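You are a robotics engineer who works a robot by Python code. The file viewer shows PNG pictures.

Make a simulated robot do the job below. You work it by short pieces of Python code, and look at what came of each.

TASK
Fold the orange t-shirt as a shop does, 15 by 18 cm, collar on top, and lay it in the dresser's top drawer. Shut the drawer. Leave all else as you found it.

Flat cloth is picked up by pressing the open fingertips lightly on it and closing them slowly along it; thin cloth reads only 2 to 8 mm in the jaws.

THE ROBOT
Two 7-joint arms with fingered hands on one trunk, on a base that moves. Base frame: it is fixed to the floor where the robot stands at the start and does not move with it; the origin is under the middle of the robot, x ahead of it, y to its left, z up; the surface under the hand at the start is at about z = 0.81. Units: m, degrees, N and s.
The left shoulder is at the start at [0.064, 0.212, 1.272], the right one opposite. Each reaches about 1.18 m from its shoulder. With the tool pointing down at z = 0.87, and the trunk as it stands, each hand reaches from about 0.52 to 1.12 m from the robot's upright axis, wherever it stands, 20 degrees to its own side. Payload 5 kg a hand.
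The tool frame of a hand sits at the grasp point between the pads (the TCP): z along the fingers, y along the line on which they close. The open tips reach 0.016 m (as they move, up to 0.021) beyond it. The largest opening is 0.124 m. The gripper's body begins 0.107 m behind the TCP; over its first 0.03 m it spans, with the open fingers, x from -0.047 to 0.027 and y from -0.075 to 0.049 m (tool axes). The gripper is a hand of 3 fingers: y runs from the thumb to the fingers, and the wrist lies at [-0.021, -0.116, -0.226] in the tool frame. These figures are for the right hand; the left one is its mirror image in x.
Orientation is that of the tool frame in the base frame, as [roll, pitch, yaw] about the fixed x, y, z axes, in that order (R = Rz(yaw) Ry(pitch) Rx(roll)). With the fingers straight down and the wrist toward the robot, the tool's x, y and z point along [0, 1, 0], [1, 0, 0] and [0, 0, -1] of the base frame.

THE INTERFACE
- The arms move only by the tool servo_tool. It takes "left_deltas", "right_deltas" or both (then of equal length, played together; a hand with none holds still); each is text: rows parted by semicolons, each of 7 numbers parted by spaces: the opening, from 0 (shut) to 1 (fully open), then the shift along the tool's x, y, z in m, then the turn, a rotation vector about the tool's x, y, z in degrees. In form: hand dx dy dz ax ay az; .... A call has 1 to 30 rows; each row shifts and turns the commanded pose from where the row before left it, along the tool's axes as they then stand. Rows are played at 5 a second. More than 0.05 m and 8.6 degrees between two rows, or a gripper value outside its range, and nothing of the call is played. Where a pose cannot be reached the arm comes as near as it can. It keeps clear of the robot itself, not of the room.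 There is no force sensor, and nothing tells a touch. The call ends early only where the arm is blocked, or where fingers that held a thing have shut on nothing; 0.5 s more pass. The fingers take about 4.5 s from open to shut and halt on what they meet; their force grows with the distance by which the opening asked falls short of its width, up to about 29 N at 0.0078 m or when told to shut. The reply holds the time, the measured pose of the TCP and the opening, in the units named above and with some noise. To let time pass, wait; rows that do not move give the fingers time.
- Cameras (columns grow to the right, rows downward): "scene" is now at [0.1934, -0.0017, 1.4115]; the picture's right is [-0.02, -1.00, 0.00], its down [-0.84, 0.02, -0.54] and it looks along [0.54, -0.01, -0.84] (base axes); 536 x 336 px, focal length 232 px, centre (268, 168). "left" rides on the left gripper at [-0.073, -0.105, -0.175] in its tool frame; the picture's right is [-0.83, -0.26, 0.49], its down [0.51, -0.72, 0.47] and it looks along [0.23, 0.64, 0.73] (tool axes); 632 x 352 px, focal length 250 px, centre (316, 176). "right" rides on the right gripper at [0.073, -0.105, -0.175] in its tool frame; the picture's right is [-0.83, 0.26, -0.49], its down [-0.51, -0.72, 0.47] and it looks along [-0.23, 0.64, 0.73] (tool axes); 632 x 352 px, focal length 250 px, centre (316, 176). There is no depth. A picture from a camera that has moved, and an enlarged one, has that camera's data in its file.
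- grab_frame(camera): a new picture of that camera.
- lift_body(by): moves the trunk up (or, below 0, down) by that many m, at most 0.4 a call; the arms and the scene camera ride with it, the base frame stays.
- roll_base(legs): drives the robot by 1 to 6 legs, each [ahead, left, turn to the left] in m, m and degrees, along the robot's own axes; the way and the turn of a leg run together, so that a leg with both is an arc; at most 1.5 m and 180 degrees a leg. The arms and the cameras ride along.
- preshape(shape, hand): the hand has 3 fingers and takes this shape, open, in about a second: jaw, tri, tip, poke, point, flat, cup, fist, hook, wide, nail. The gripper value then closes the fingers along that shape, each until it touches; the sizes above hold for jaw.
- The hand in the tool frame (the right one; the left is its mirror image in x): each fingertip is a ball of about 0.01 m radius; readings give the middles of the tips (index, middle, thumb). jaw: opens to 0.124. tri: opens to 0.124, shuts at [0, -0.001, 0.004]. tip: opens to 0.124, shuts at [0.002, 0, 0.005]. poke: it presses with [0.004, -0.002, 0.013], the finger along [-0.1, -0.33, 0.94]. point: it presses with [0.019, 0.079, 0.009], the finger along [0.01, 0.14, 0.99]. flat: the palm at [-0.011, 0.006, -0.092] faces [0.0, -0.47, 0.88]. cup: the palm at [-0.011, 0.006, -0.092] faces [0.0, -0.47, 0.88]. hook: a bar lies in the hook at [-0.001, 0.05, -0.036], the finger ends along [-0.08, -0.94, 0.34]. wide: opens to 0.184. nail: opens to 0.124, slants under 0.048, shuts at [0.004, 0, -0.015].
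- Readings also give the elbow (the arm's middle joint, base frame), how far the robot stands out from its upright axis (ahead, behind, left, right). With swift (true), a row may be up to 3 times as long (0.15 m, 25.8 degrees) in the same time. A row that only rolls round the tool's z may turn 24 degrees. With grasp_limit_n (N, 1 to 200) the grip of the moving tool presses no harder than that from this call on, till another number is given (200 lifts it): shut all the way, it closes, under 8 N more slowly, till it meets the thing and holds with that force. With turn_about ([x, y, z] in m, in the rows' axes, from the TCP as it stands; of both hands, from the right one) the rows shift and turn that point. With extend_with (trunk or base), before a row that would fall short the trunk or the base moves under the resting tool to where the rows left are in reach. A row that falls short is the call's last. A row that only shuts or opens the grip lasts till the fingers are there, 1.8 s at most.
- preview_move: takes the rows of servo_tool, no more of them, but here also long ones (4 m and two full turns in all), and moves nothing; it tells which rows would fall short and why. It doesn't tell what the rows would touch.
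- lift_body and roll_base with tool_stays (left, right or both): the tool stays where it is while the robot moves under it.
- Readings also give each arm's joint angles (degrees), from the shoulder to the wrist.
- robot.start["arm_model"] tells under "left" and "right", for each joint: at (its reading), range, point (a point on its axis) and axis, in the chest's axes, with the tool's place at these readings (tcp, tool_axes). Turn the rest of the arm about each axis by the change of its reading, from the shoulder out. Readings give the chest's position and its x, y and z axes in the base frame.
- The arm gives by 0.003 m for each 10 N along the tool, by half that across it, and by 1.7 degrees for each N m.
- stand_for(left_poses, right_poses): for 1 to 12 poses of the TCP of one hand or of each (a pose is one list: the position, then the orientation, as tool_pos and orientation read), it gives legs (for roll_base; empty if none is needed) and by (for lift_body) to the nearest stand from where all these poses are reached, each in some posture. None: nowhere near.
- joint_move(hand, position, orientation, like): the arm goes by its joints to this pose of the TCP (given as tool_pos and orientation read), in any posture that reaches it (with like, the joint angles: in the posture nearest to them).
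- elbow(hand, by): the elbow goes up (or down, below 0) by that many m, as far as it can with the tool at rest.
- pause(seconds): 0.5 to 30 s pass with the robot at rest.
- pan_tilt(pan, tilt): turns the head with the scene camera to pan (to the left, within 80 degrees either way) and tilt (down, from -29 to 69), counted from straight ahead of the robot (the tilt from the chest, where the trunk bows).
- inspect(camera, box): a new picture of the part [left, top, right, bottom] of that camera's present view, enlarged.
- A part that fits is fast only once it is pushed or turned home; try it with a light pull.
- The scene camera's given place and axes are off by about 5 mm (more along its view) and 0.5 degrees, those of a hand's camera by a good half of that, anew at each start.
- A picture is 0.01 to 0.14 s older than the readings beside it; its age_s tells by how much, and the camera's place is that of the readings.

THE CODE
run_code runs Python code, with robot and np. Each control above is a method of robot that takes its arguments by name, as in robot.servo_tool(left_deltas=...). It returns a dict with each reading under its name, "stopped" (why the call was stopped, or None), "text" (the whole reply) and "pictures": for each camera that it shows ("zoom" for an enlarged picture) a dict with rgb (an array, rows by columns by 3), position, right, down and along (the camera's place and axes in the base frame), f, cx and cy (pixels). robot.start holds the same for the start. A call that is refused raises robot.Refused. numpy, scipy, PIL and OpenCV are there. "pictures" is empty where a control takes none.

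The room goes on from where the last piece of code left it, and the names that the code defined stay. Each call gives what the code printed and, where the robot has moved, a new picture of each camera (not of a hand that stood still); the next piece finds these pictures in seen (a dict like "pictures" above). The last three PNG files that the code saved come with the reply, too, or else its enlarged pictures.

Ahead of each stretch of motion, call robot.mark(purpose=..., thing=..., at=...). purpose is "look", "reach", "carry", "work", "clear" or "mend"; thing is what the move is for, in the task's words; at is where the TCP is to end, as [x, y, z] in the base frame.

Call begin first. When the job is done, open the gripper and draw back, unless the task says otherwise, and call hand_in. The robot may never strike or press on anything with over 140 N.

Request:
begin()

```text
The code runs in /workdir/runs/start0.
time: 0.0
left_tool_pos: [0.4126, 0.2999, 0.8016]
left_orientation: [179.7, 0.0, 90.0]
left_width: 0.1236
left_shape: jaw
left_fingertips: [[-0.0088, 0.0703, 0.0038], [0.0163, 0.0708, 0.0049], [0.0008, -0.072, 0.0018]]
left_joint angles: [-6.1, 39.6, 4.3, 143.9, 19.0, -72.9, 30.2]
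left_elbow: [-0.091, 0.5191, 0.9368]
right_tool_pos: [0.7563, -0.1783, 0.8456]
right_orientation: [179.8, -0.2, 90.0]
right_width: 0.1237
right_shape: jaw
right_fingertips: [[0.0098, 0.0705, 0.0041], [-0.016, 0.0715, 0.0049], [-0.0008, -0.0724, 0.0023]]
right_joint angles: [46.4, 13.8, -13.2, 106.3, 9.7, -88.3, 16.3]
right_elbow: [0.2721, -0.3179, 0.853]
trunk travel left (down, up): [-0.464, 0.1]
robot x, y, heading: [-0.0034, 0.0, -0.1]
stands out: [0.85, 0.26, 0.61, 0.4]
chest position: [0.0455, 0.0001, 1.2799]
chest axes: [[0.9116, 0.0, -0.4111], [0.0, 1.0, 0.0], [0.4111, 0.0, 0.9116]]
head pan, tilt: [-1.4, 57.6]
at 0 s; pictures: scene, right, left
```

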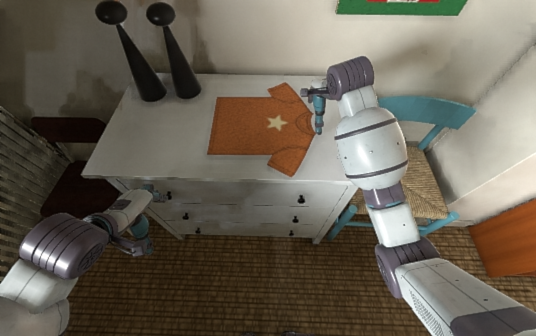

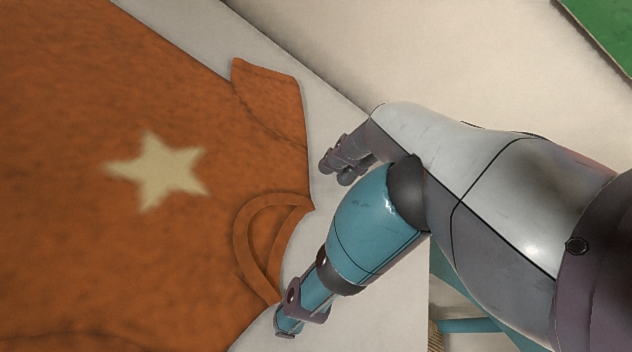

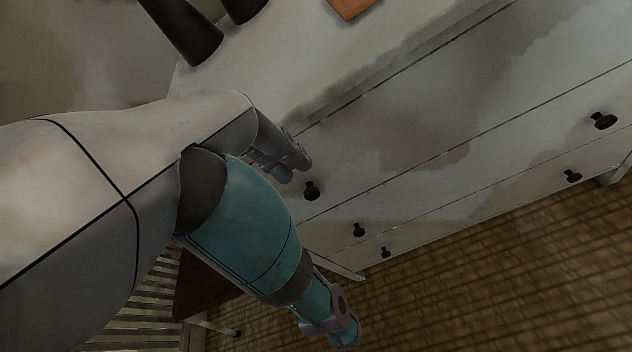

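```python
import numpy as np, json
from PIL import Image
print(robot.start.keys())
for k,v in robot.start['pictures'].items():
    print(k,{a:(b if a!='rgb' else b.shape) for a,b in v.items()})
print(robot.start['arm_model'])
z1=robot.inspect(camera='scene',box=[190,65,340,190])
z2=robot.inspect(camera='scene',box=[70,150,370,260])
z3=robot.inspect(camera='scene',box=[70,0,270,130])
for z in (z1,z2,z3):
    print({a:(b if a!='rgb' else b.shape) for a,b in z['pictures']['zoom'].items()})
print(z1['text'])
```

```text
dict_keys(['stopped', 'text', 'time', 'left_tool_pos', 'left_orientation', 'left_width', 'left_shape', 'left_fingertips', 'left_joint angles', 'left_elbow', 'right_tool_pos', 'right_orientation', 'right_width', 'right_shape', 'right_fingertips', 'right_joint angles', 'right_elbow', 'trunk travel left (down, up)', 'robot x, y, heading', 'stands out', 'chest position', 'chest axes', 'head pan, tilt', 'pictures', 'arm_model'])
scene {'position': array([ 0.1934, -0.0017,  1.4115]), 'right': array([-0.0239, -0.9997,  0.    ]), 'down': array([-0.8442,  0.0201, -0.5357]), 'along': array([ 0.5355, -0.0128, -0.8444]), 'f': 231.5, 'cx': 268.0, 'cy': 168.0, 'age_s': 0.115, 'rgb': (336, 536, 3)}
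right {'position': array([ 0.6511, -0.1058,  1.0218]), 'right': array([ 0.2605, -0.8314,  0.4908]), 'down': array([-0.7197, -0.506 , -0.4753]), 'along': array([ 0.6436, -0.2294, -0.7303]), 'f': 250.1, 'cx': 316.0, 'cy': 176.0, 'age_s': 0.127, 'rgb': (352, 632, 3)}
left {'position': array([0.3065, 0.2277, 0.9765]), 'right': array([-0.2592, -0.8304, -0.4932]), 'down': array([-0.7192,  0.5069, -0.4753]), 'along': array([ 0.6446,  0.2315, -0.7287]), 'f': 250.1, 'cx': 316.0, 'cy': 176.0, 'age_s': 0.097, 'rgb': (352, 632, 3)}
{'left': {'at': [-6.1, 39.57, 4.31, 143.95, 18.98, -72.85, 30.24], 'range': [[-66.0, 170.0], [-23.0, 147.0], [-147.0, 147.0], [2.0, 144.0], [-164.0, 164.0], [-115.0, 115.0], [-172.0, 172.0]], 'point': [[0.02, 0.1279, 0.0], [0.02, 0.2117, 0.0], [0.0082, 0.3031, -0.11], [0.0166, 0.5185, -0.3688], [0.136, 0.4657, -0.304], [0.3321, 0.3213, -0.1282], [0.3804, 0.3213, -0.1544]], 'axis': [[0.0, -1.0, 0.0], [0.9943, 0.0, -0.1063], [0.0819, -0.637, 0.7665], [0.0072, -0.7687, -0.6396], [-0.6528, 0.4809, -0.5853], [-0.2396, -0.8641, -0.4427], [-0.8792, -0.0003, 0.4765]], 'slides': [False, False, False, False, False, False, False], 'tcp': [0.5311, 0.3, -0.2852], 'tool_axes': [[-0.0005, 1.0, -0.0002], [0.9096, 0.0005, 0.4154], [0.4154, 0.0, -0.9096]]}, 'right': {'at': [46.44, 13.75, -13.15, 106.26, 9.66, -88.26, 16.26], 'range': [[-66.0, 170.0], [-23.0, 147.0], [-147.0, 147.0], [2.0, 144.0], [-164.0, 164.0], [-115.0, 115.0], [-172.0, 172.0]], 'point': [[0.02, -0.128, 0.0], [0.02, -0.2117, 0.0], [0.121, -0.2459, -0.0961], [0.3823, -0.3175, -0.2962], [0.4822, -0.2841, -0.1954], [0.6277, -0.2004, 0.0536], [0.676, -0.2002, 0.0273]], 'axis': [[0.0, -1.0, 0.0], [-0.6891, 0.0, -0.7247], [0.7039, -0.2377, -0.6693], [-0.011, -0.9459, 0.3244], [0.4847, 0.2787, 0.8291], [0.1359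, -0.9604, 0.2434], [0.8784, 0.0032, -0.478]], 'slides': [False, False, False, False, False, False, False], 'tcp': [0.8264, -0.1782, -0.1037], 'tool_axes': [[-0.0022, 1.0, 0.0027], [0.9104, 0.0009, 0.4138], [0.4138, 0.0034, -0.9104]]}}
{'position': array([ 0.1934, -0.0017,  1.4115]), 'right': array([-0.0239, -0.9997,  0.    ]), 'down': array([-0.8442,  0.0201, -0.5357]), 'along': array([ 0.5355, -0.0128, -0.8444]), 'f': 622.1, 'cx': 276.1, 'cy': 276.9, 'age_s': 0.115, 'rgb': (336, 536, 3)}
{'position': array([ 0.1934, -0.0017,  1.4115]), 'right': array([-0.0239, -0.9997,  0.    ]), 'down': array([-0.8442,  0.0201, -0.5357]), 'along': array([ 0.5355, -0.0128, -0.8444]), 'f': 413.5, 'cx': 353.8, 'cy': 101.9, 'age_s': 0.115, 'rgb': (336, 536, 3)}
{'position': array([ 0.1934, -0.0017,  1.4115]), 'right': array([-0.0239, -0.9997,  0.    ]), 'down': array([-0.8442,  0.0201, -0.5357]), 'along': array([ 0.5355, -0.0128, -0.8444]), 'f': 598.2, 'cx': 521.3, 'cy': 434.2, 'age_s': 0.115, 'rgb': (336, 536, 3)}
2.69 times; it has an f, cx and cy of its own
at 0 s; pictures: 002_zoom.png, 003_zoom.png, 004_zoom.png
```

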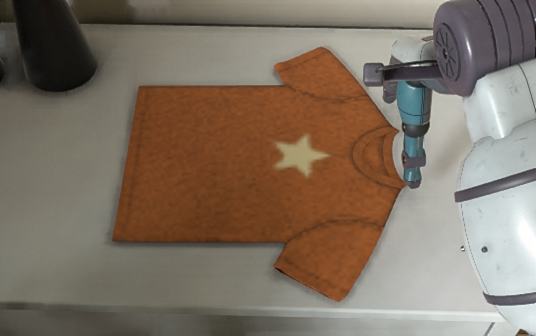

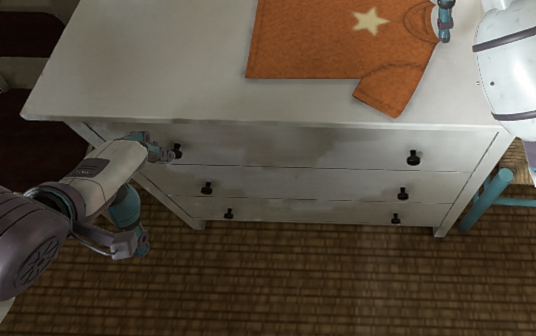

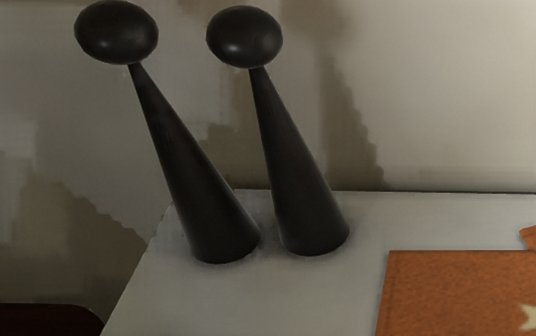

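```python
def ray(p,u,v):
    d=np.array(p['along'])+np.array(p['right'])*(u-p['cx'])/p['f']+np.array(p['down'])*(v-p['cy'])/p['f']
    return np.array(p['position']),d/np.linalg.norm(d)
def onz(p,u,v,z):
    o,d=ray(p,u,v); return o+d*(z-o[2])/d[2]
def tri(*obs):
    A=np.zeros((3,3));b=np.zeros(3)
    rs=[ray(*o) for o in obs]
    for o,d in rs:
        M=np.eye(3)-np.outer(d,d);A+=M;b+=M@o
    X=np.linalg.solve(A,b)
    return X,[float(np.linalg.norm(np.cross(X-o,d))) for o,d in rs]
def proj(p,X):
    d=np.array(X)-np.array(p['position']);z=d@np.array(p['along'])
    return p['cx']+p['f']*(d@np.array(p['right']))/z,p['cy']+p['f']*(d@np.array(p['down']))/z
np.set_printoptions(precision=4,suppress=True)
S0=robot.start['pictures']
Z1=z1['pictures']['zoom'];Z2=z2['pictures']['zoom'];Z3=z3['pictures']['zoom']
print('star top',tri((Z1,331,155),(S0['right'],208,195)))
print('far sleeve low',tri((Z1,274,66),(S0['right'],234,58)))
print('far sleeve top',tri((Z1,323,46),(S0['right'],298,78)))
print('neck far',tri((Z1,401,131),(S0['right'],315,209)))
print('hem near',tri((Z1,112,240),(S0['left'],347,21)))
print('knobL',tri((Z2,177,153),(S0['left'],311,193)))
print('knobL2',tri((Z2,206,191),(S0['left'],359,233)))
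print('knobR2',tri((Z2,403,196),(S0['left'],606,121)))
print('knobL3',tri((Z2,229,216),(S0['left'],386,254)))
print('knobR3',tri((Z2,395,221),(S0['left'],574,177)))
for n,(u,v) in dict(hemfar=(139,86),hemnear=(112,240),pitfar=(286,86),pitnear=(286,243),sfl=(274,66),sft=(323,46),snl=(274,267),snt=(340,301),neckf=(401,131),neckn=(405,187),shf=(369,97),shn=(385,226),star=(300,155)).items():
    print(n,onz(Z1,u,v,0.81))
for n,(u,v) in dict(tl=(20,115),tm=(400,122),tr=(500,125)).items(): print(n,onz(Z2,u,v,0.81))
for n,(u,v) in dict(b1=(235,189),b2=(530,193),cone1=(225,264),cone2=(318,256),cone2r=(349,235)).items(): print(n,onz(Z3,u,v,0.81))
a=robot.inspect(camera='scene',box=[255,75,335,130])
b=robot.inspect(camera='scene',box=[255,125,335,185])
c=robot.inspect(camera='left',box=[260,130,400,260])
```

```text
star top (array([ 0.7485, -0.0862,  0.8232]), [0.0012285047053902794, 0.0012285047053902573])
far sleeve low (array([ 0.9372, -0.0163,  0.8104]), [0.0009393989438314767, 0.0009393989438314016])
far sleeve top (array([ 1.0037, -0.0939,  0.7953]), [0.0013043484515237302, 0.0013043484515236666])
neck far (array([ 0.786 , -0.1785,  0.8265]), [0.0007651338163431297, 0.0007651338163433282])
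hem near (array([0.6135, 0.1748, 0.8336]), [0.0011359458126843018, 0.0011359458126842788])
knobL (array([0.5588, 0.3448, 0.6596]), [0.001995467417246402, 0.0019954674172464677])
knobL2 (array([0.5497, 0.3418, 0.4646]), [0.0010581417921994782, 0.0010581417921994602])
knobR2 (array([ 0.5197, -0.125 ,  0.4765]), [0.0030384575318783136, 0.003038457531878512])
knobL3 (array([0.5499, 0.3376, 0.2677]), [0.0005522845194508998, 0.0005522845194506882])
knobR3 (array([ 0.5192, -0.1224,  0.2806]), [0.00242794177862417, 0.0024279417786239824])
hemfar [0.9009 0.1764 0.81  ]
hemnear [0.6315 0.1831 0.81  ]
pitfar [ 0.8959 -0.0326  0.81  ]
pitnear [ 0.6222 -0.0237  0.81  ]
sfl [ 0.9392 -0.0164  0.81  ]
sft [ 0.9826 -0.0908  0.81  ]
snl [ 0.5885 -0.0087  0.81  ]
snt [ 0.5413 -0.0815  0.81  ]
neckf [ 0.8032 -0.1843  0.81  ]
neckn [ 0.7052 -0.1765  0.81  ]
shf [ 0.8704 -0.1482  0.81  ]
shn [ 0.6445 -0.144   0.81  ]
star [ 0.7628 -0.0466  0.81  ]
tl [0.5621 0.5533 0.81  ]
tm [ 0.5332 -0.0871  0.81  ]
tr [ 0.5235 -0.2529  0.81  ]
b1 [1.053  0.4386 0.81  ]
b2 [ 1.0315 -0.0356  0.81  ]
cone1 [0.878  0.4126 0.81  ]
cone2 [0.8918 0.2802 0.81  ]
cone2r [0.9371 0.2407 0.81  ]
at 0 s; pictures: 005_zoom.png, 006_zoom.png, 007_zoom.png
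```

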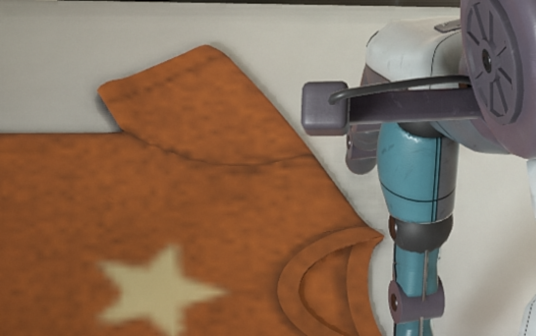

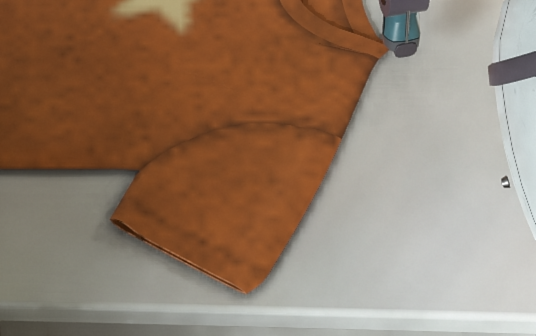

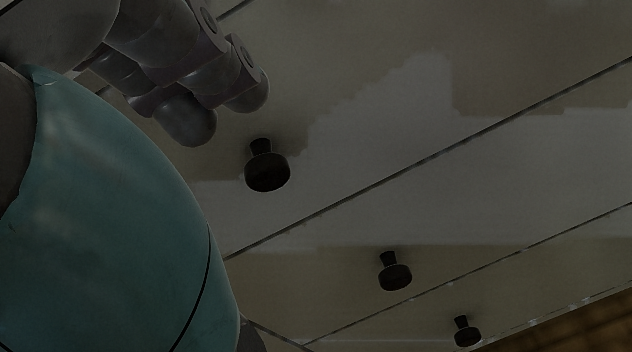

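```python
a=robot.inspect(camera='right',box=[200,170,350,320])
b=robot.inspect(camera='right',box=[200,40,340,130])
c=robot.inspect(camera='left',box=[300,0,405,58])
d=robot.inspect(camera='scene',box=[235,135,325,190])
ims=[Image.fromarray(q['pictures']['zoom']['rgb']) for q in (a,b,c,d)]
W=Image.new('RGB',(1264,704))
for i,im in enumerate(ims): W.paste(im,((i%2)*632,(i//2)*352))
W.save('m.png')
```

```text
at 0 s; pictures: m.png
```

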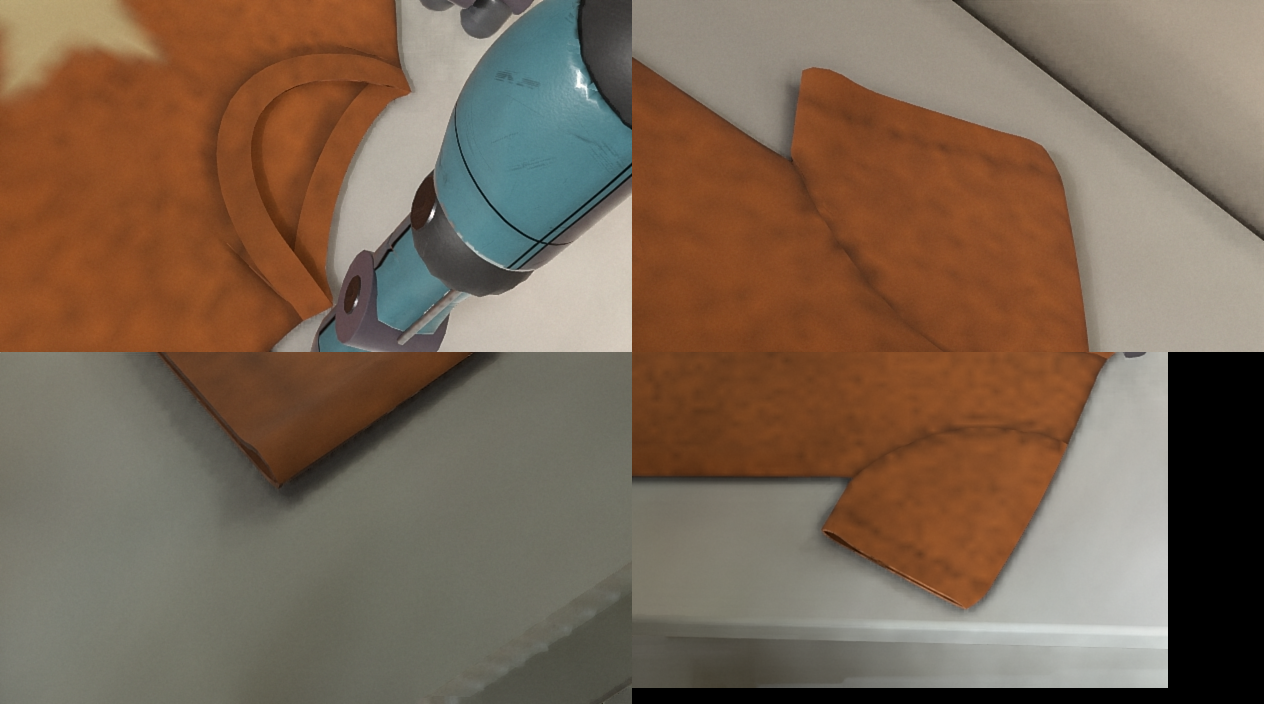

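```python
from scipy.spatial.transform import Rotation as Rot, Slerp
from scipy.interpolate import PchipInterpolator
R0=np.array([[0,1,0],[1,0,0],[0,0,-1.]])
def Rz(a): return Rot.from_euler('z',a,degrees=True).as_matrix()
def Ry(a): return Rot.from_euler('y',a,degrees=True).as_matrix()
def Rx(a): return Rot.from_euler('x',a,degrees=True).as_matrix()
def ori(yaw=0,pitch=0,roll=0):
    # pitch>0: fingers swing forward (away from the wrist); roll>0: fingers swing to +y (before yaw)
    return Rz(yaw)@Rx(roll)@Ry(-pitch)@R0
def rpy2R(o): return Rot.from_euler('xyz',o,degrees=True).as_matrix()
def R2rpy(R): return [float(x) for x in Rot.from_matrix(R).as_euler('xyz',degrees=True)]
last=robot.start
CMD={h:[np.array(last[h+'_tool_pos']),rpy2R(last[h+'_orientation']),1.0] for h in('left','right')}
def sync(h,r=None):
    r=r or last
    CMD[h][0]=np.array(r[h+'_tool_pos']);CMD[h][1]=rpy2R(r[h+'_orientation'])
def path(h,wps,start=None,lin=False):
    # wps: list of (n_rows, pos, R, opening); smooth through the waypoints
    p0,Ra,g0=start or CMD[h]
    T=[0];P=[p0];Rs=[Ra];G=[g0]
    for n,p,R,g in wps:
        T.append(T[-1]+n);P.append(P[-1] if p is None else np.array(p,float));Rs.append(Rs[-1] if R is None else R);G.append(G[-1] if g is None else g)
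    t=np.arange(1,T[-1]+1)
    P=np.array(P)
    pp=np.stack([np.interp(t,T,P[:,i]) for i in range(3)],1) if (lin or len(T)<3) else PchipInterpolator(T,P)(t)
    rr=Slerp(T,Rot.from_matrix(np.array(Rs)))(t).as_matrix()
    gg=np.interp(t,T,G)
    return [(pp[i],rr[i],float(gg[i])) for i in range(len(t))]
def rows(h,seq,start=None,check=True):
    p,R,g=start or CMD[h];out=[]
    for q,Q,g in seq:
        d=R.T@(q-p);w=Rot.from_matrix(R.T@Q).as_rotvec(degrees=True)
        if check: assert np.linalg.norm(d)<=0.0499 and (np.linalg.norm(w)<=8.55),(h,len(out),d,w)
        out.append('%.4f %.5f %.5f %.5f %.3f %.3f %.3f'%(min(1,max(0,g)),*d,*w));p,R=q,Q
    return '; '.join(out)
def show(r,hs=('left','right')):
    print('t',r.get('time'),'stopped',r.get('stopped'))
    for h in hs:
        Rm=rpy2R(r[h+'_orientation'])
        print(h,'pos',r[h+'_tool_pos'],'err mm',np.round((np.array(r[h+'_tool_pos'])-CMD[h][0])*1000,1),'rot err',np.round(Rot.from_matrix(Rm@CMD[h][1].T).as_rotvec(degrees=True),1),'w',r[h+'_width'])
        print('   tips',r[h+'_fingertips'],'q',r[h+'_joint angles'],'elbow',r[h+'_elbow'])
def go(L=None,R=None,quiet=False,**kw):
    global last
    a={}
    if L is not None:a['left_deltas']=rows('left',L)
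    if R is not None:a['right_deltas']=rows('right',R)
    r=robot.servo_tool(**a,**kw);last=r
    if L is not None:CMD['left']=list(L[-1])
    if R is not None:CMD['right']=list(R[-1])
    if not quiet or r['stopped']: show(r,[h for h,s in(('left',L),('right',R)) if s is not None])
    if r['stopped']: print(r['text'])
    return r
def prev(L=None,R=None):
    a={}
    if L is not None:a['left_deltas']=rows('left',L,check=False)
    if R is not None:a['right_deltas']=rows('right',R,check=False)
    r=robot.preview_move(**a);print(r['text']);return r
def tipsW(r,h):
    return np.array(r[h+'_tool_pos'])+np.array(r[h+'_fingertips'])@rpy2R(r[h+'_orientation']).T
for h in('left','right'):
    for t in tipsW(last,h): print(h,t,np.round(proj(Z1,t),1),np.round(proj(Z2,t),1),np.round(proj(S0[h],t),1))
o,d=ray(Z3,245,37);print('ball',o+d*(0.94-o[0])/d[0])
o,d=ray(Z3,116,33);print('ball',o+d*(0.93-o[0])/d[0])
def seqs(y,x0):
    return [(np.array(p),R,0.4) for p,R in [((x0,y,0.87),ori(-2)),((x0,y,0.825),ori(-2)),((0.88,y,0.98),ori(-2,10)),((0.95,y-0.03,1.13),ori(0,25)),((0.8,y-0.03,1.0),ori(0,30)),((0.7,y-0.03,0.9),ori(0,30)),((0.61,y-0.03,0.83),ori(0,35))]]
prev(L=[(np.array([0.47,0.27,0.88]),ori(),0.7)]+seqs(0.16,0.84),R=[(np.array([0.78,-0.16,0.87]),ori(),0.7)]+seqs(-0.135,0.83))
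```

```text
left [0.4829 0.2911 0.7982] [ -2.4 360.6] [168.7 157.5] [305.9 166.3]
left [0.4834 0.3162 0.7971] [-25.4 361.1] [153.4 157.9] [286.9 178.7]
left [0.3406 0.3007 0.7994] [-45.4 497.3] [140.1 248.4] [342.6 319.9]
right [ 0.8268 -0.1685  0.8418] [390.8 100.7] [430.  -15.2] [325.2 167.1]
right [ 0.8278 -0.1943  0.8409] [410.  100.4] [442.8 -15.4] [345.  179.4]
right [ 0.6839 -0.1791  0.843 ] [414.4 182.4] [445.7  39.1] [288.9 322.1]
ball [0.94   0.2921 1.0819]
ball [0.93   0.4273 1.0918]
left hand would fall short: row 1 (row 1: joint 4 at its end (1 is at the shoulder); short by 0.101 m and 0.0 degrees; another posture of the arm reaches the last pose; with extend_with the robot looks for a place from which the rows are in reach)
left fingertips at the last pose, as now bent (base frame): [[0.67, 0.121, 0.867], [0.671, 0.146, 0.867], [0.552, 0.13, 0.787]]
right fingertips at the last pose, as now bent (base frame): [[0.67, -0.156, 0.868], [0.672, -0.181, 0.867], [0.552, -0.165, 0.787]]
at 0 s; pictures: scene
```

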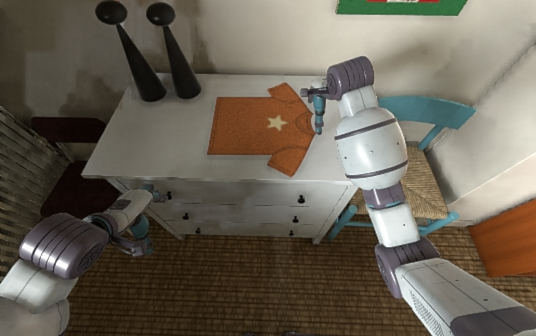

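```python
L=path('left',[(4,(0.465,0.31,0.862),ori(0),0.85),(4,(0.57,0.28,0.895),ori(0),0.68),(7,(0.80,0.175,0.885),ori(-2),0.42),(3,(0.84,0.156,0.865),ori(-2),0.42)])
R=path('right',[(8,(0.785,-0.16,0.87),ori(-1),0.68),(7,(0.825,-0.138,0.87),ori(-2),0.42),(3,(0.829,-0.135,0.865),ori(-2),0.42)])
r=robot.preview_move(left_deltas=rows('left',L),right_deltas=rows('right',R));print(r['text'])
if 'fall short' not in r['text']:
    robot.mark(purpose='reach',thing='orange t-shirt',at=[0.829,-0.135,0.82])
    r=go(L,R)
```

```text
left hand would fall short: row 1 (row 1: joint 4 at its end (1 is at the shoulder); short by 0.018 m and 0.0 degrees; another posture of the arm reaches the last pose; with extend_with the robot looks for a place from which the rows are in reach)
left fingertips at the last pose, as now bent (base frame): [[0.911, 0.145, 0.861], [0.911, 0.17, 0.86], [0.768, 0.159, 0.863]]
right fingertips at the last pose, as now bent (base frame): [[0.9, -0.128, 0.861], [0.9, -0.153, 0.86], [0.757, -0.132, 0.863]]
at 0 s; pictures: scene
```

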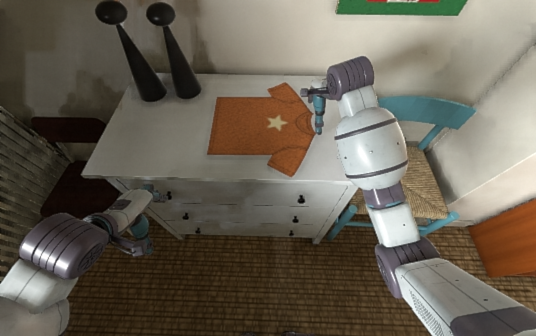

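```python
L=path('left',[(1,(0.437,0.305,0.812),ori(0),0.95),(3,(0.482,0.315,0.865),ori(0),0.85),(4,(0.59,0.28,0.895),ori(0),0.68),(7,(0.80,0.175,0.885),ori(-2),0.42),(3,(0.84,0.156,0.865),ori(-2),0.42)])
print([np.round(x[0],3) for x in L[:6]])
r=robot.preview_move(left_deltas=rows('left',L),right_deltas=rows('right',R));print(r['text'])
if 'fall short' not in r['text']:
    robot.mark(purpose='reach',thing='orange t-shirt',at=[0.829,-0.135,0.82])
    r=go(L,R)
```

```text
[array([0.437, 0.305, 0.812]), array([0.453, 0.309, 0.829]), array([0.466, 0.313, 0.849]), array([0.482, 0.315, 0.865]), array([0.504, 0.312, 0.876]), array([0.531, 0.303, 0.885])]
every row is in reach
left fingertips at the last pose, as now bent (base frame): [[0.91, 0.145, 0.861], [0.911, 0.17, 0.86], [0.768, 0.159, 0.863]]
right fingertips at the last pose, as now bent (base frame): [[0.9, -0.128, 0.861], [0.9, -0.153, 0.86], [0.757, -0.132, 0.863]]
t 4.1 stopped None
left pos [0.8401, 0.1562, 0.8647] err mm [ 0.1  0.2 -0.3] rot err [-0.2  0.1 -0.1] w 0.0518
   tips [[-0.0081, 0.035, 0.0053], [0.0152, 0.0356, 0.0042], [-0.0001, -0.037, 0.0039]] q [60.4, 20.7, -27.0, 92.8, 19.4, -82.2, 24.6] elbow [0.3568, 0.365, 0.925]
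right pos [0.8294, -0.135, 0.8645] err mm [ 0.4  0.  -0.5] rot err [-0.2  0.1 -0. ] w 0.0516
   tips [[0.0094, 0.036, 0.0047], [-0.0148, 0.0352, 0.0052], [-0.0006, -0.0369, 0.0036]] q [56.5, 11.5, -19.3, 94.6, 7.9, -86.9, 21.4] elbow [0.3439, -0.2948, 0.8919]
at 4 s; pictures: scene, right, left
```

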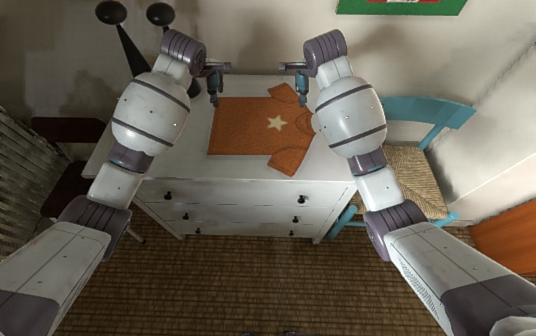

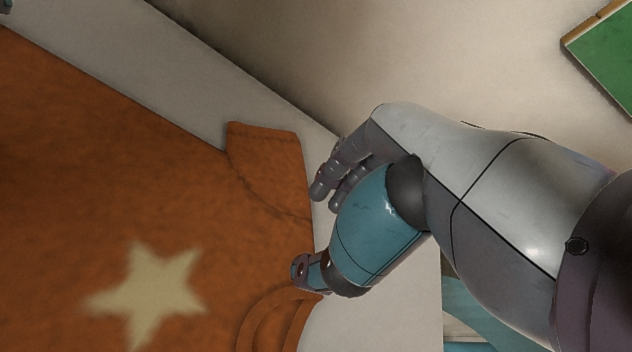

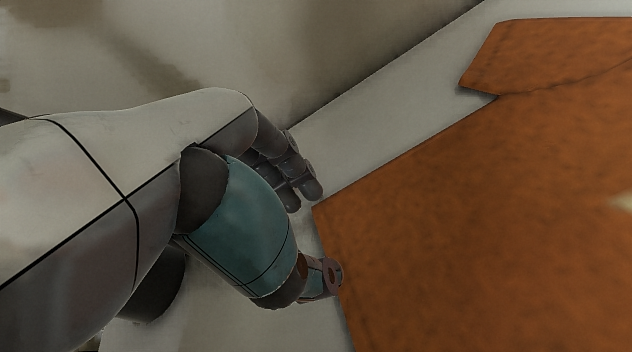

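```python
S1=dict(seen)
print('sleeve low corner',tri((S1['left'],458,86),(S1['right'],228,122)),tri((S1['left'],458,86),(S1['right'],228,122),(S0['right'],234,58),(Z1,274,66)))
print('pit',tri((S1['left'],499,96),(S1['right'],226,152)))
print('star left tip',tri((S1['right'],83,305),(S0['right'],100,168)))
print('star top tip',tri((S1['right'],208,311),(S0['right'],209,196)))
print('neck',tri((S1['right'],325,298),(S0['right'],315,209)))
print('hem corner',tri((S1['left'],311,207),(Z1,139,86)))
def topview(p,z,x0=0.5,x1=1.06,y0=-0.35,y1=0.3,s=1500,grid=True):
    import cv2
    xs=x1-np.arange(int((x1-x0)*s))/s; ys=y1-np.arange(int((y1-y0)*s))/s
    X,Y=np.meshgrid(xs,ys,indexing='ij')
    D=np.stack([X,Y,np.full_like(X,z)],-1)-np.array(p['position'])
    w=D@np.array(p['along']);w=np.where(w>1e-3,w,np.nan)
    u=p['cx']+p['f']*(D@np.array(p['right']))/w-0.5;v=p['cy']+p['f']*(D@np.array(p['down']))/w-0.5
    im=cv2.remap(np.ascontiguousarray(p['rgb']),np.nan_to_num(u,nan=-9).astype('f4'),np.nan_to_num(v,nan=-9).astype('f4'),cv2.INTER_LINEAR)
    if grid:
        ov=im.copy()
        for x in np.arange(np.ceil(x0/0.05)*0.05,x1,0.05):
            r_=int(round((x1-x)*s));cv2.line(ov,(0,r_),(im.shape[1],r_),(0,255,255),1);cv2.putText(im,'%.2f'%x,(2,r_-2),0,0.4,(255,255,0),1);cv2.putText(ov,'%.2f'%x,(2,r_-2),0,0.4,(255,255,0),1)
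        for y in np.arange(np.ceil(y0/0.05)*0.05,y1,0.05):
            c_=int(round((y1-y)*s));cv2.line(ov,(c_,0),(c_,im.shape[0]),(0,255,255),1);cv2.putText(im,'%.2f'%y,(c_+2,12),0,0.4,(255,255,0),1);cv2.putText(ov,'%.2f'%y,(c_+2,12),0,0.4,(255,255,0),1)
        im=cv2.addWeighted(im,0.7,ov,0.3,0)
    return im
Image.fromarray(topview(Z1,0.815)).save('a.png')
Image.fromarray(topview(S1['right'],0.815)).save('b.png')
Image.fromarray(topview(S1['left'],0.815)).save('c.png')
```

```text
sleeve low corner (array([ 0.9101, -0.0215,  0.8352]), [0.0012908328369988604, 0.001290832836999129]) (array([ 0.9138, -0.021 ,  0.8297]), [0.003617794418550923, 0.0005621893983318691, 0.0036722848957379483, 0.005062666786390498])
pit (array([ 0.8768, -0.036 ,  0.8331]), [0.0008082721500848937, 0.0008082721500851642])
star left tip (array([ 0.7324, -0.0138,  0.813 ]), [0.0006376516317553978, 0.0006376516317554597])
star top tip (array([ 0.7525, -0.0875,  0.8128]), [5.204273463410219e-06, 5.2042734633497436e-06])
neck (array([ 0.7941, -0.1825,  0.8148]), [0.00046693362348711295, 0.0004669336234869887])
hem corner (array([0.9009, 0.1751, 0.8091]), [0.0015415853969388534, 0.0015415853969388573])
at 4 s; pictures: a.png, b.png, c.png
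```

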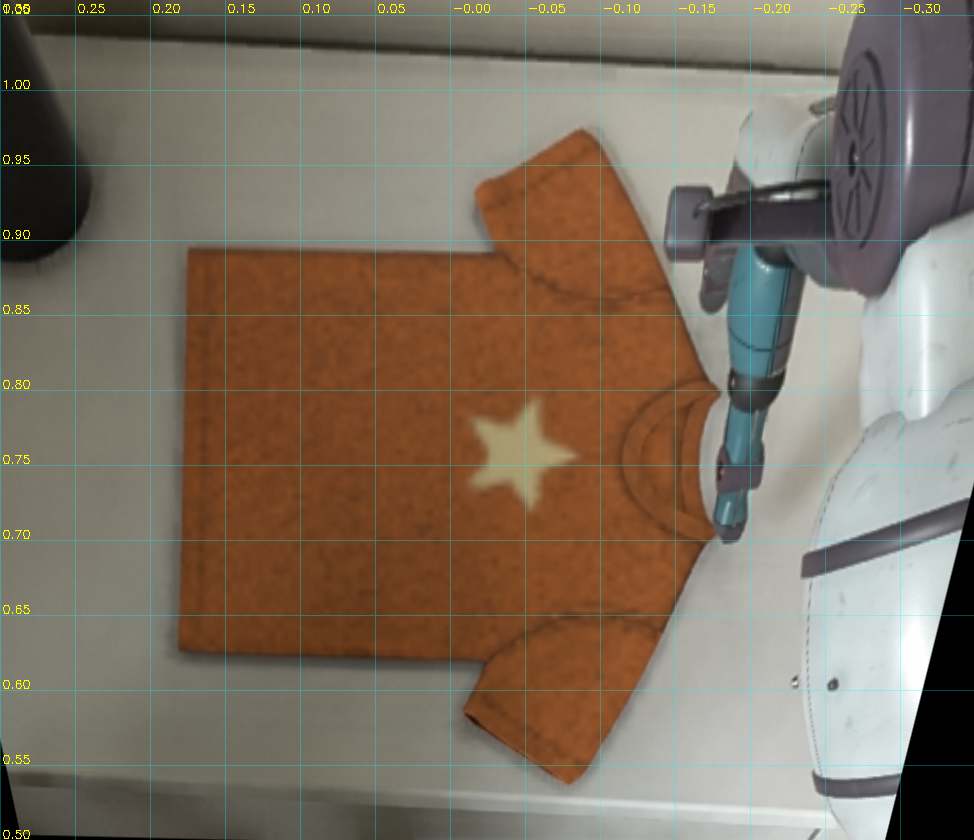

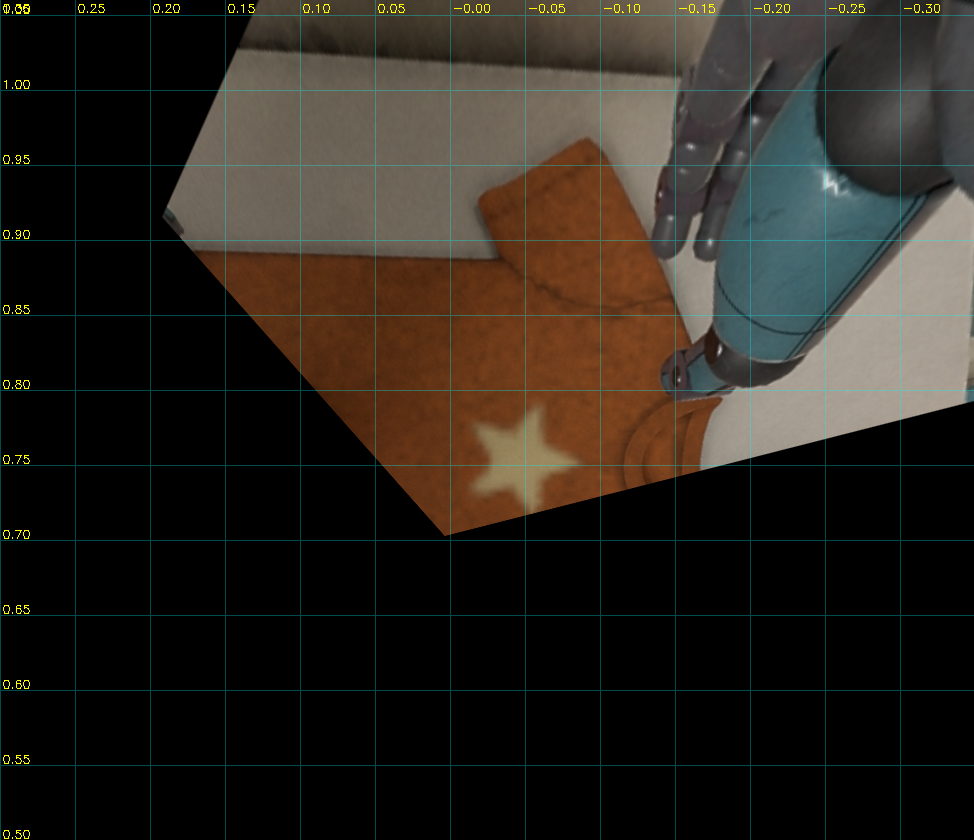

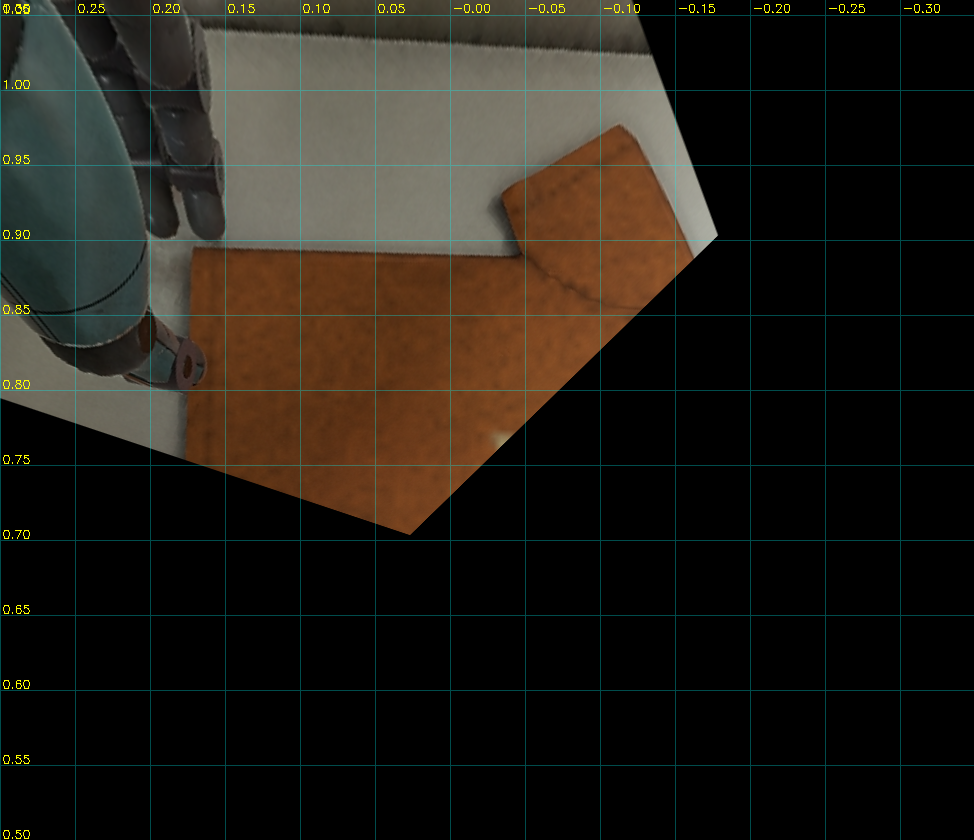

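```python
robot.mark(purpose='reach',thing='orange t-shirt',at=[0.824,-0.123,0.825])
L=path('left',[(4,(0.835,0.149,0.838),None,None),(2,(0.835,0.149,0.831),None,None)])
R=path('right',[(4,(0.824,-0.123,0.838),None,None),(2,(0.824,-0.123,0.831),None,None)])
r=go(L,R)
def touch(hs,zmin,step=0.002,thr=0.0011):
    # lower until the arm gives
    done={h:False for h in hs}
    base={h:-0.0004 for h in hs}
    while True:
        a={}
        for h in hs:
            e=last[h+'_tool_pos'][2]-CMD[h][0][2]-base[h]
            if e>thr or CMD[h][0][2]-step<zmin-1e-6: done[h]=True
            if not done[h]: a['L' if h=='left' else 'R']=path(h,[(1,CMD[h][0]-[0,0,step],None,None)])
        if not a: break
        r=go(**a,quiet=True)
        print({h:(round(CMD[h][0][2],4),r[h+'_tool_pos'][2],[t[1:] for t in r[h+'_fingertips']]) for h in hs})
        if r['stopped']: break
touch(('left','right'),0.821)
show(last)
```

```text
t 5.8 stopped None
left pos [0.8346, 0.1488, 0.831] err mm [-0.4 -0.2  0. ] rot err [-0.2  0.  -0.1] w 0.052
   tips [[-0.0081, 0.035, 0.0053], [0.0152, 0.0356, 0.0042], [-0.0001, -0.037, 0.0039]] q [58.3, 20.2, -27.7, 92.0, 17.8, -79.4, 25.3] elbow [0.3439, 0.3609, 0.9118]
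right pos [0.824, -0.1231, 0.831] err mm [ 0.  -0.1 -0. ] rot err [-0.2  0.1 -0. ] w 0.0516
   tips [[0.0094, 0.036, 0.0047], [-0.0148, 0.0352, 0.0052], [-0.0006, -0.0369, 0.0036]] q [55.5, 13.4, -23.4, 93.6, 8.7, -83.5, 25.4] elbow [0.335, -0.3092, 0.8879]
{'left': (np.float64(0.829), 0.8306, [[0.036, 0.005], [0.0361, 0.0046], [-0.037, 0.0039]]), 'right': (np.float64(0.829), 0.8297, [[0.036, 0.0047], [0.0352, 0.0052], [-0.0369, 0.0036]])}
{'left': (np.float64(0.829), 0.8306, [[0.0361, 0.005], [0.0361, 0.0046], [-0.037, 0.0039]]), 'right': (np.float64(0.827), 0.8293, [[0.036, 0.0047], [0.0352, 0.0052], [-0.0369, 0.0036]])}
t 7.0 stopped None
left pos [0.8343, 0.1488, 0.8306] err mm [-0.7 -0.2  1.6] rot err [-0.2 -0.2 -0.1] w 0.0526
   tips [[-0.0079, 0.0361, 0.005], [0.0159, 0.0361, 0.0046], [-0.0001, -0.037, 0.0039]] q [58.2, 20.2, -27.7, 92.0, 17.8, -79.2, 25.3] elbow [0.3439, 0.3609, 0.9118]
right pos [0.8236, -0.123, 0.8293] err mm [-0.4  0.   2.3] rot err [-0.2 -0.2  0. ] w 0.0518
   tips [[0.0094, 0.036, 0.0047], [-0.0148, 0.0352, 0.0052], [-0.0006, -0.0369, 0.0036]] q [55.3, 13.4, -23.4, 93.6, 8.6, -83.1, 25.5] elbow [0.333, -0.309, 0.887]
at 7 s; pictures: scene, right, left
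```

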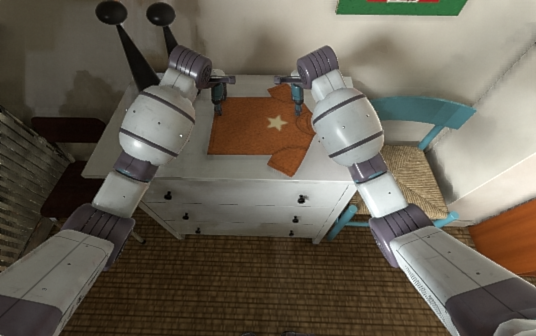

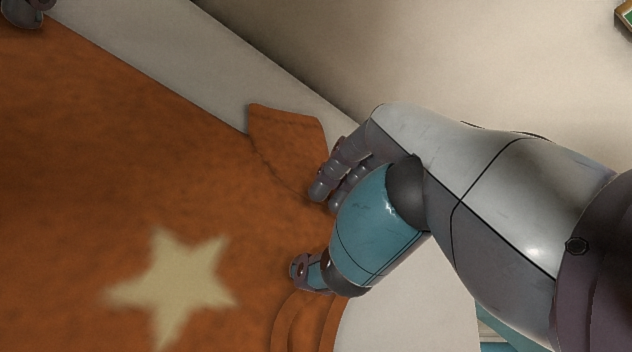

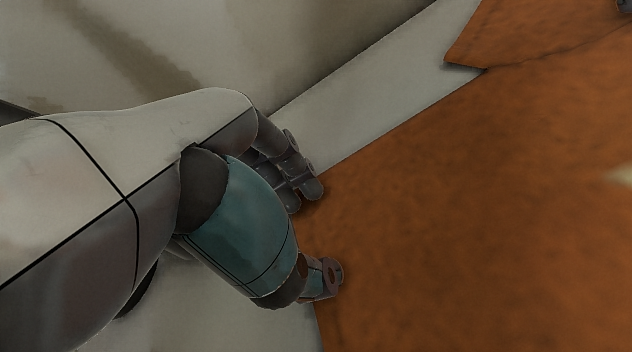

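```python
robot.mark(purpose='reach',thing='orange t-shirt',at=[0.824,-0.123,0.828])
L=path('left',[(1,(0.835,0.149,0.8285),ori(-2,1),0.42),(13,None,None,0.0),(2,None,None,0.0)],lin=True)
R=path('right',[(1,(0.824,-0.123,0.8278),ori(-2,1),0.42),(13,None,None,0.0),(2,None,None,0.0)],lin=True)
r=go(L,R)
```

```text
t 11.5 stopped None
left pos [0.834, 0.1491, 0.8301] err mm [-1.   0.1  1.6] rot err [-0.2 -0.2  0. ] w 0.0074
   tips [[-0.008, 0.0148, 0.0035], [0.0164, 0.0097, 0.0018], [-0.0017, -0.0045, 0.0009]] q [57.6, 20.4, -27.6, 92.6, 17.1, -78.2, 25.6] elbow [0.3399, 0.363, 0.9088]
right pos [0.8236, -0.1227, 0.8292] err mm [-0.4  0.3  1.4] rot err [-0.1  0.3 -0. ] w 0.0091
   tips [[0.0084, 0.0135, 0.0043], [-0.0159, 0.0133, 0.004], [0.0005, -0.0066, 0.0009]] q [55.0, 13.5, -23.4, 93.9, 8.3, -82.6, 25.6] elbow [0.3309, -0.309, 0.8852]
at 12 s; pictures: scene, right, left
```

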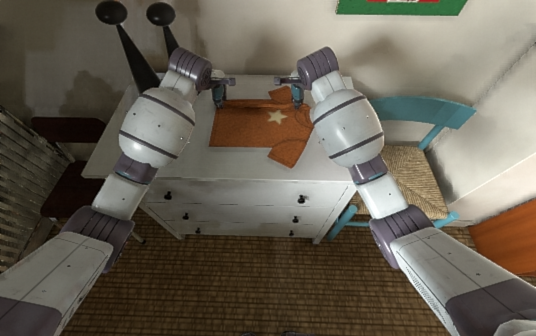

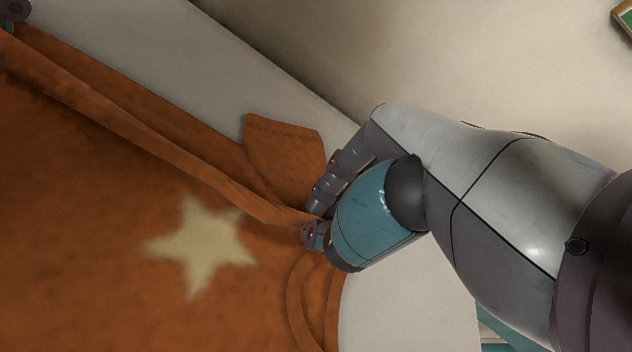

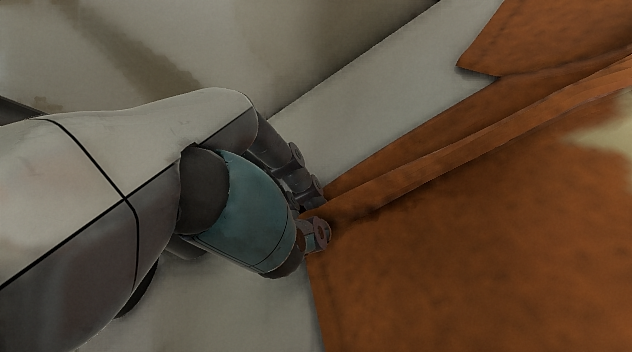

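```python
S2=dict(seen)
def zoom(cam,box): return robot.inspect(camera=cam,box=box)['pictures']['zoom']
def mosaic(ims,name,cols=2):
    ims=[Image.fromarray(i['rgb'] if isinstance(i,dict) else i) for i in ims]
    w=max(i.width for i in ims);h=max(i.height for i in ims)
    W=Image.new('RGB',(w*min(cols,len(ims)),h*((len(ims)+cols-1)//cols)))
    for i,im in enumerate(ims): W.paste(im,((i%cols)*w,(i//cols)*h))
    W.save(name)
a=zoom('scene',[190,75,340,180]);b=zoom('left',[250,150,410,270]);c=zoom('right',[220,160,380,280])
Image.fromarray(topview(a,0.817)).save('a.png')
mosaic([b,c],'b.png')
mosaic([topview(S2['left'],0.817,0.7,1.0,-0.25,0.25,1300),topview(S2['right'],0.817,0.7,1.0,-0.25,0.25,1300)],'c.png')
```

```text
at 12 s; pictures: a.png, b.png, c.png
```

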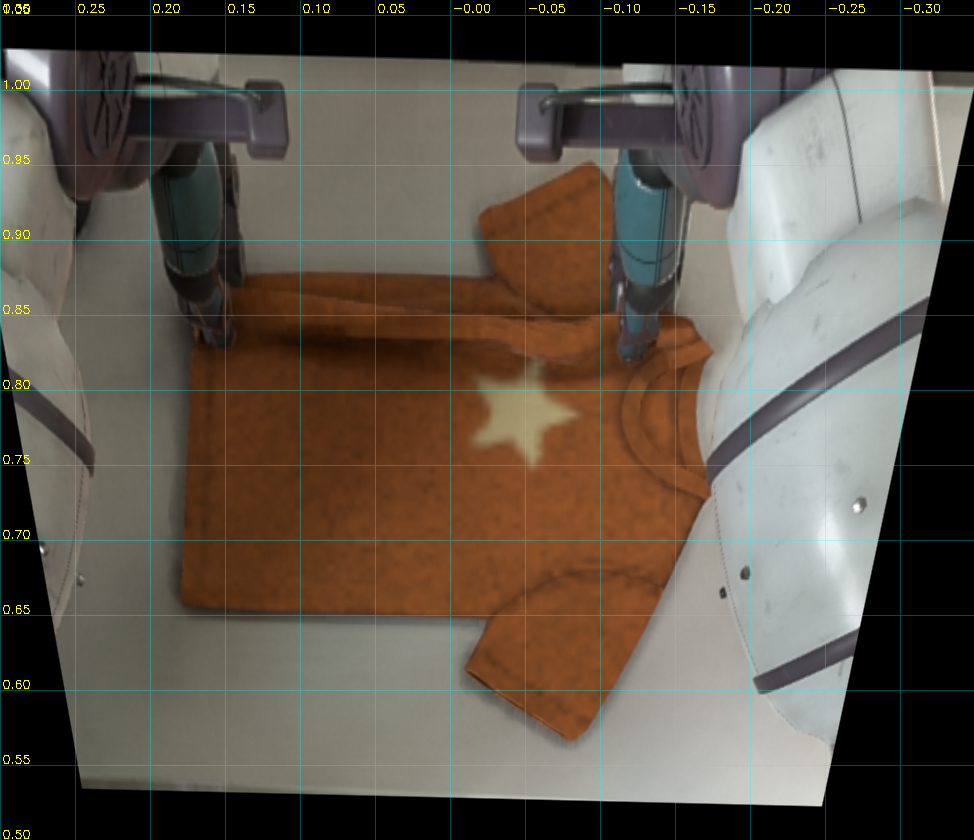

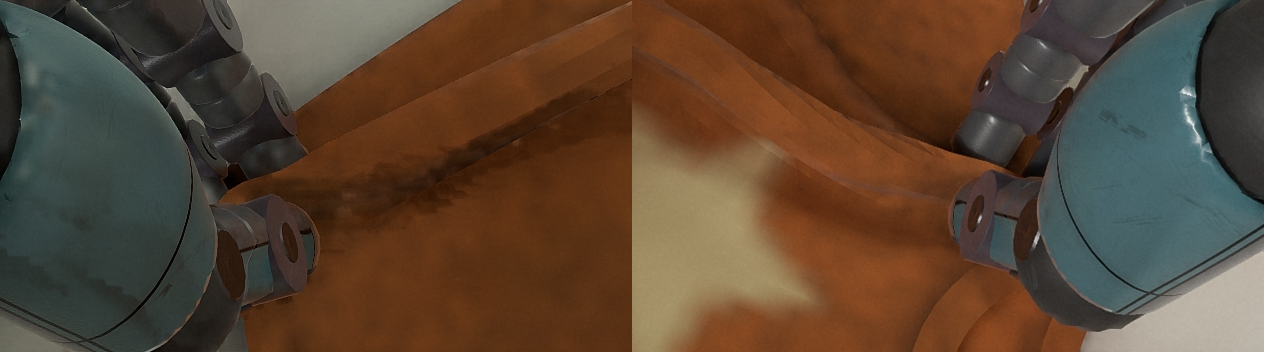

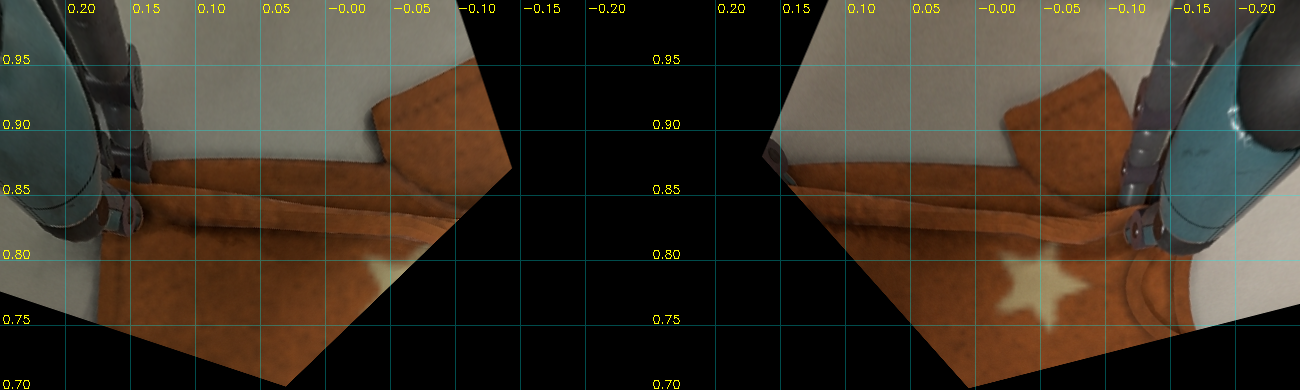

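```python
robot.mark(purpose='work',thing='orange t-shirt',at=[0.92,-0.15,1.115])
dL=np.array([0.011,0.272,0.0])
def both(wps):
    R=path('right',[(n,p,Q,None) for n,p,Q in wps])
    L=path('left',[(n,np.array(p)+dL,Q,None) for n,p,Q in wps])
    return L,R
L,R=both([(3,(0.824,-0.124,0.855),ori(-2,1)),(7,(0.85,-0.135,0.98),ori(-2,6)),(8,(0.915,-0.148,1.10),ori(-2,14)),(3,(0.922,-0.15,1.115),ori(-2,15))])
r=go(L,R)
```

```text
t 16.5 stopped None
left pos [0.9326, 0.1223, 1.1145] err mm [-0.4  0.3 -0.5] rot err [-0. -0. -0.] w 0.0044
   tips [[-0.0083, 0.0142, 0.0051], [0.0143, 0.0086, 0.0032], [-0.0017, -0.0045, 0.0009]] q [79.1, 16.1, -26.6, 89.8, 17.2, -84.6, 24.1] elbow [0.462, 0.329, 1.031]
right pos [0.9226, -0.1496, 1.1153] err mm [0.6 0.4 0.3] rot err [-0.1  0.1  0.1] w 0.0078
   tips [[0.0081, 0.0155, 0.0053], [-0.0148, 0.0131, 0.0046], [0.0018, -0.0069, 0.0015]] q [76.0, 12.7, -19.6, 92.1, 10.5, -88.2, 20.8] elbow [0.4529, -0.306, 1.008]
at 17 s; pictures: scene, right, left
```

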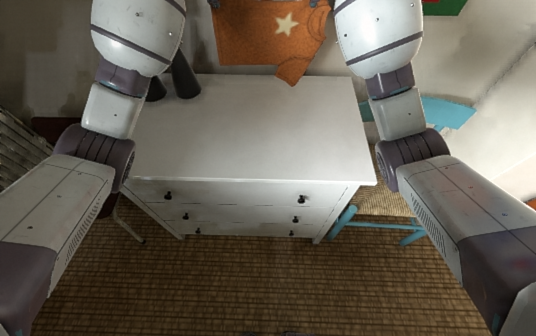

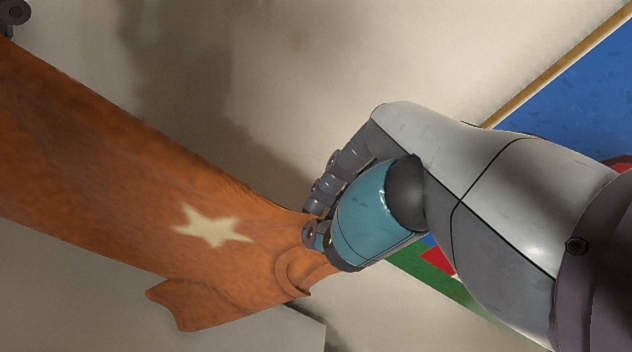

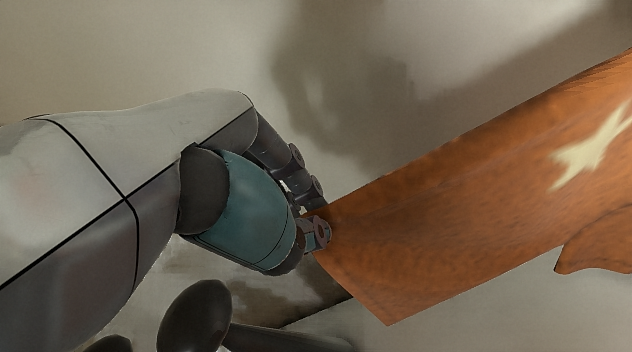

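```python
S3=dict(seen)
a=zoom('scene',[195,0,345,95])
print(tri((S3['scene'],292,87),(S3['right'],181,332)))
print(tri((S3['scene'],274,75),(S3['right'],145,293),(S3['left'],555,272)))
print(tri((S3['scene'],219,66),(S3['left'],388,326)))
for n,(u,v) in dict(fr=(376,182),br=(349,77)).items(): print(n,onz(S3['scene'],u,v,0.812))
```

```text
(array([ 0.9042, -0.1084,  0.848 ]), [0.0008332238396200212, 0.0008332238396200299])
(array([ 0.9106, -0.0457,  0.8976]), [0.006023845646365848, 0.0036755379722875126, 0.005048189336708578])
(array([0.9162, 0.1447, 0.9289]), [0.004229084292323663, 0.004229084292323815])
fr [ 0.5171 -0.3286  0.812 ]
br [ 1.0062 -0.3522  0.812 ]
at 17 s; pictures: 030_zoom.png
```

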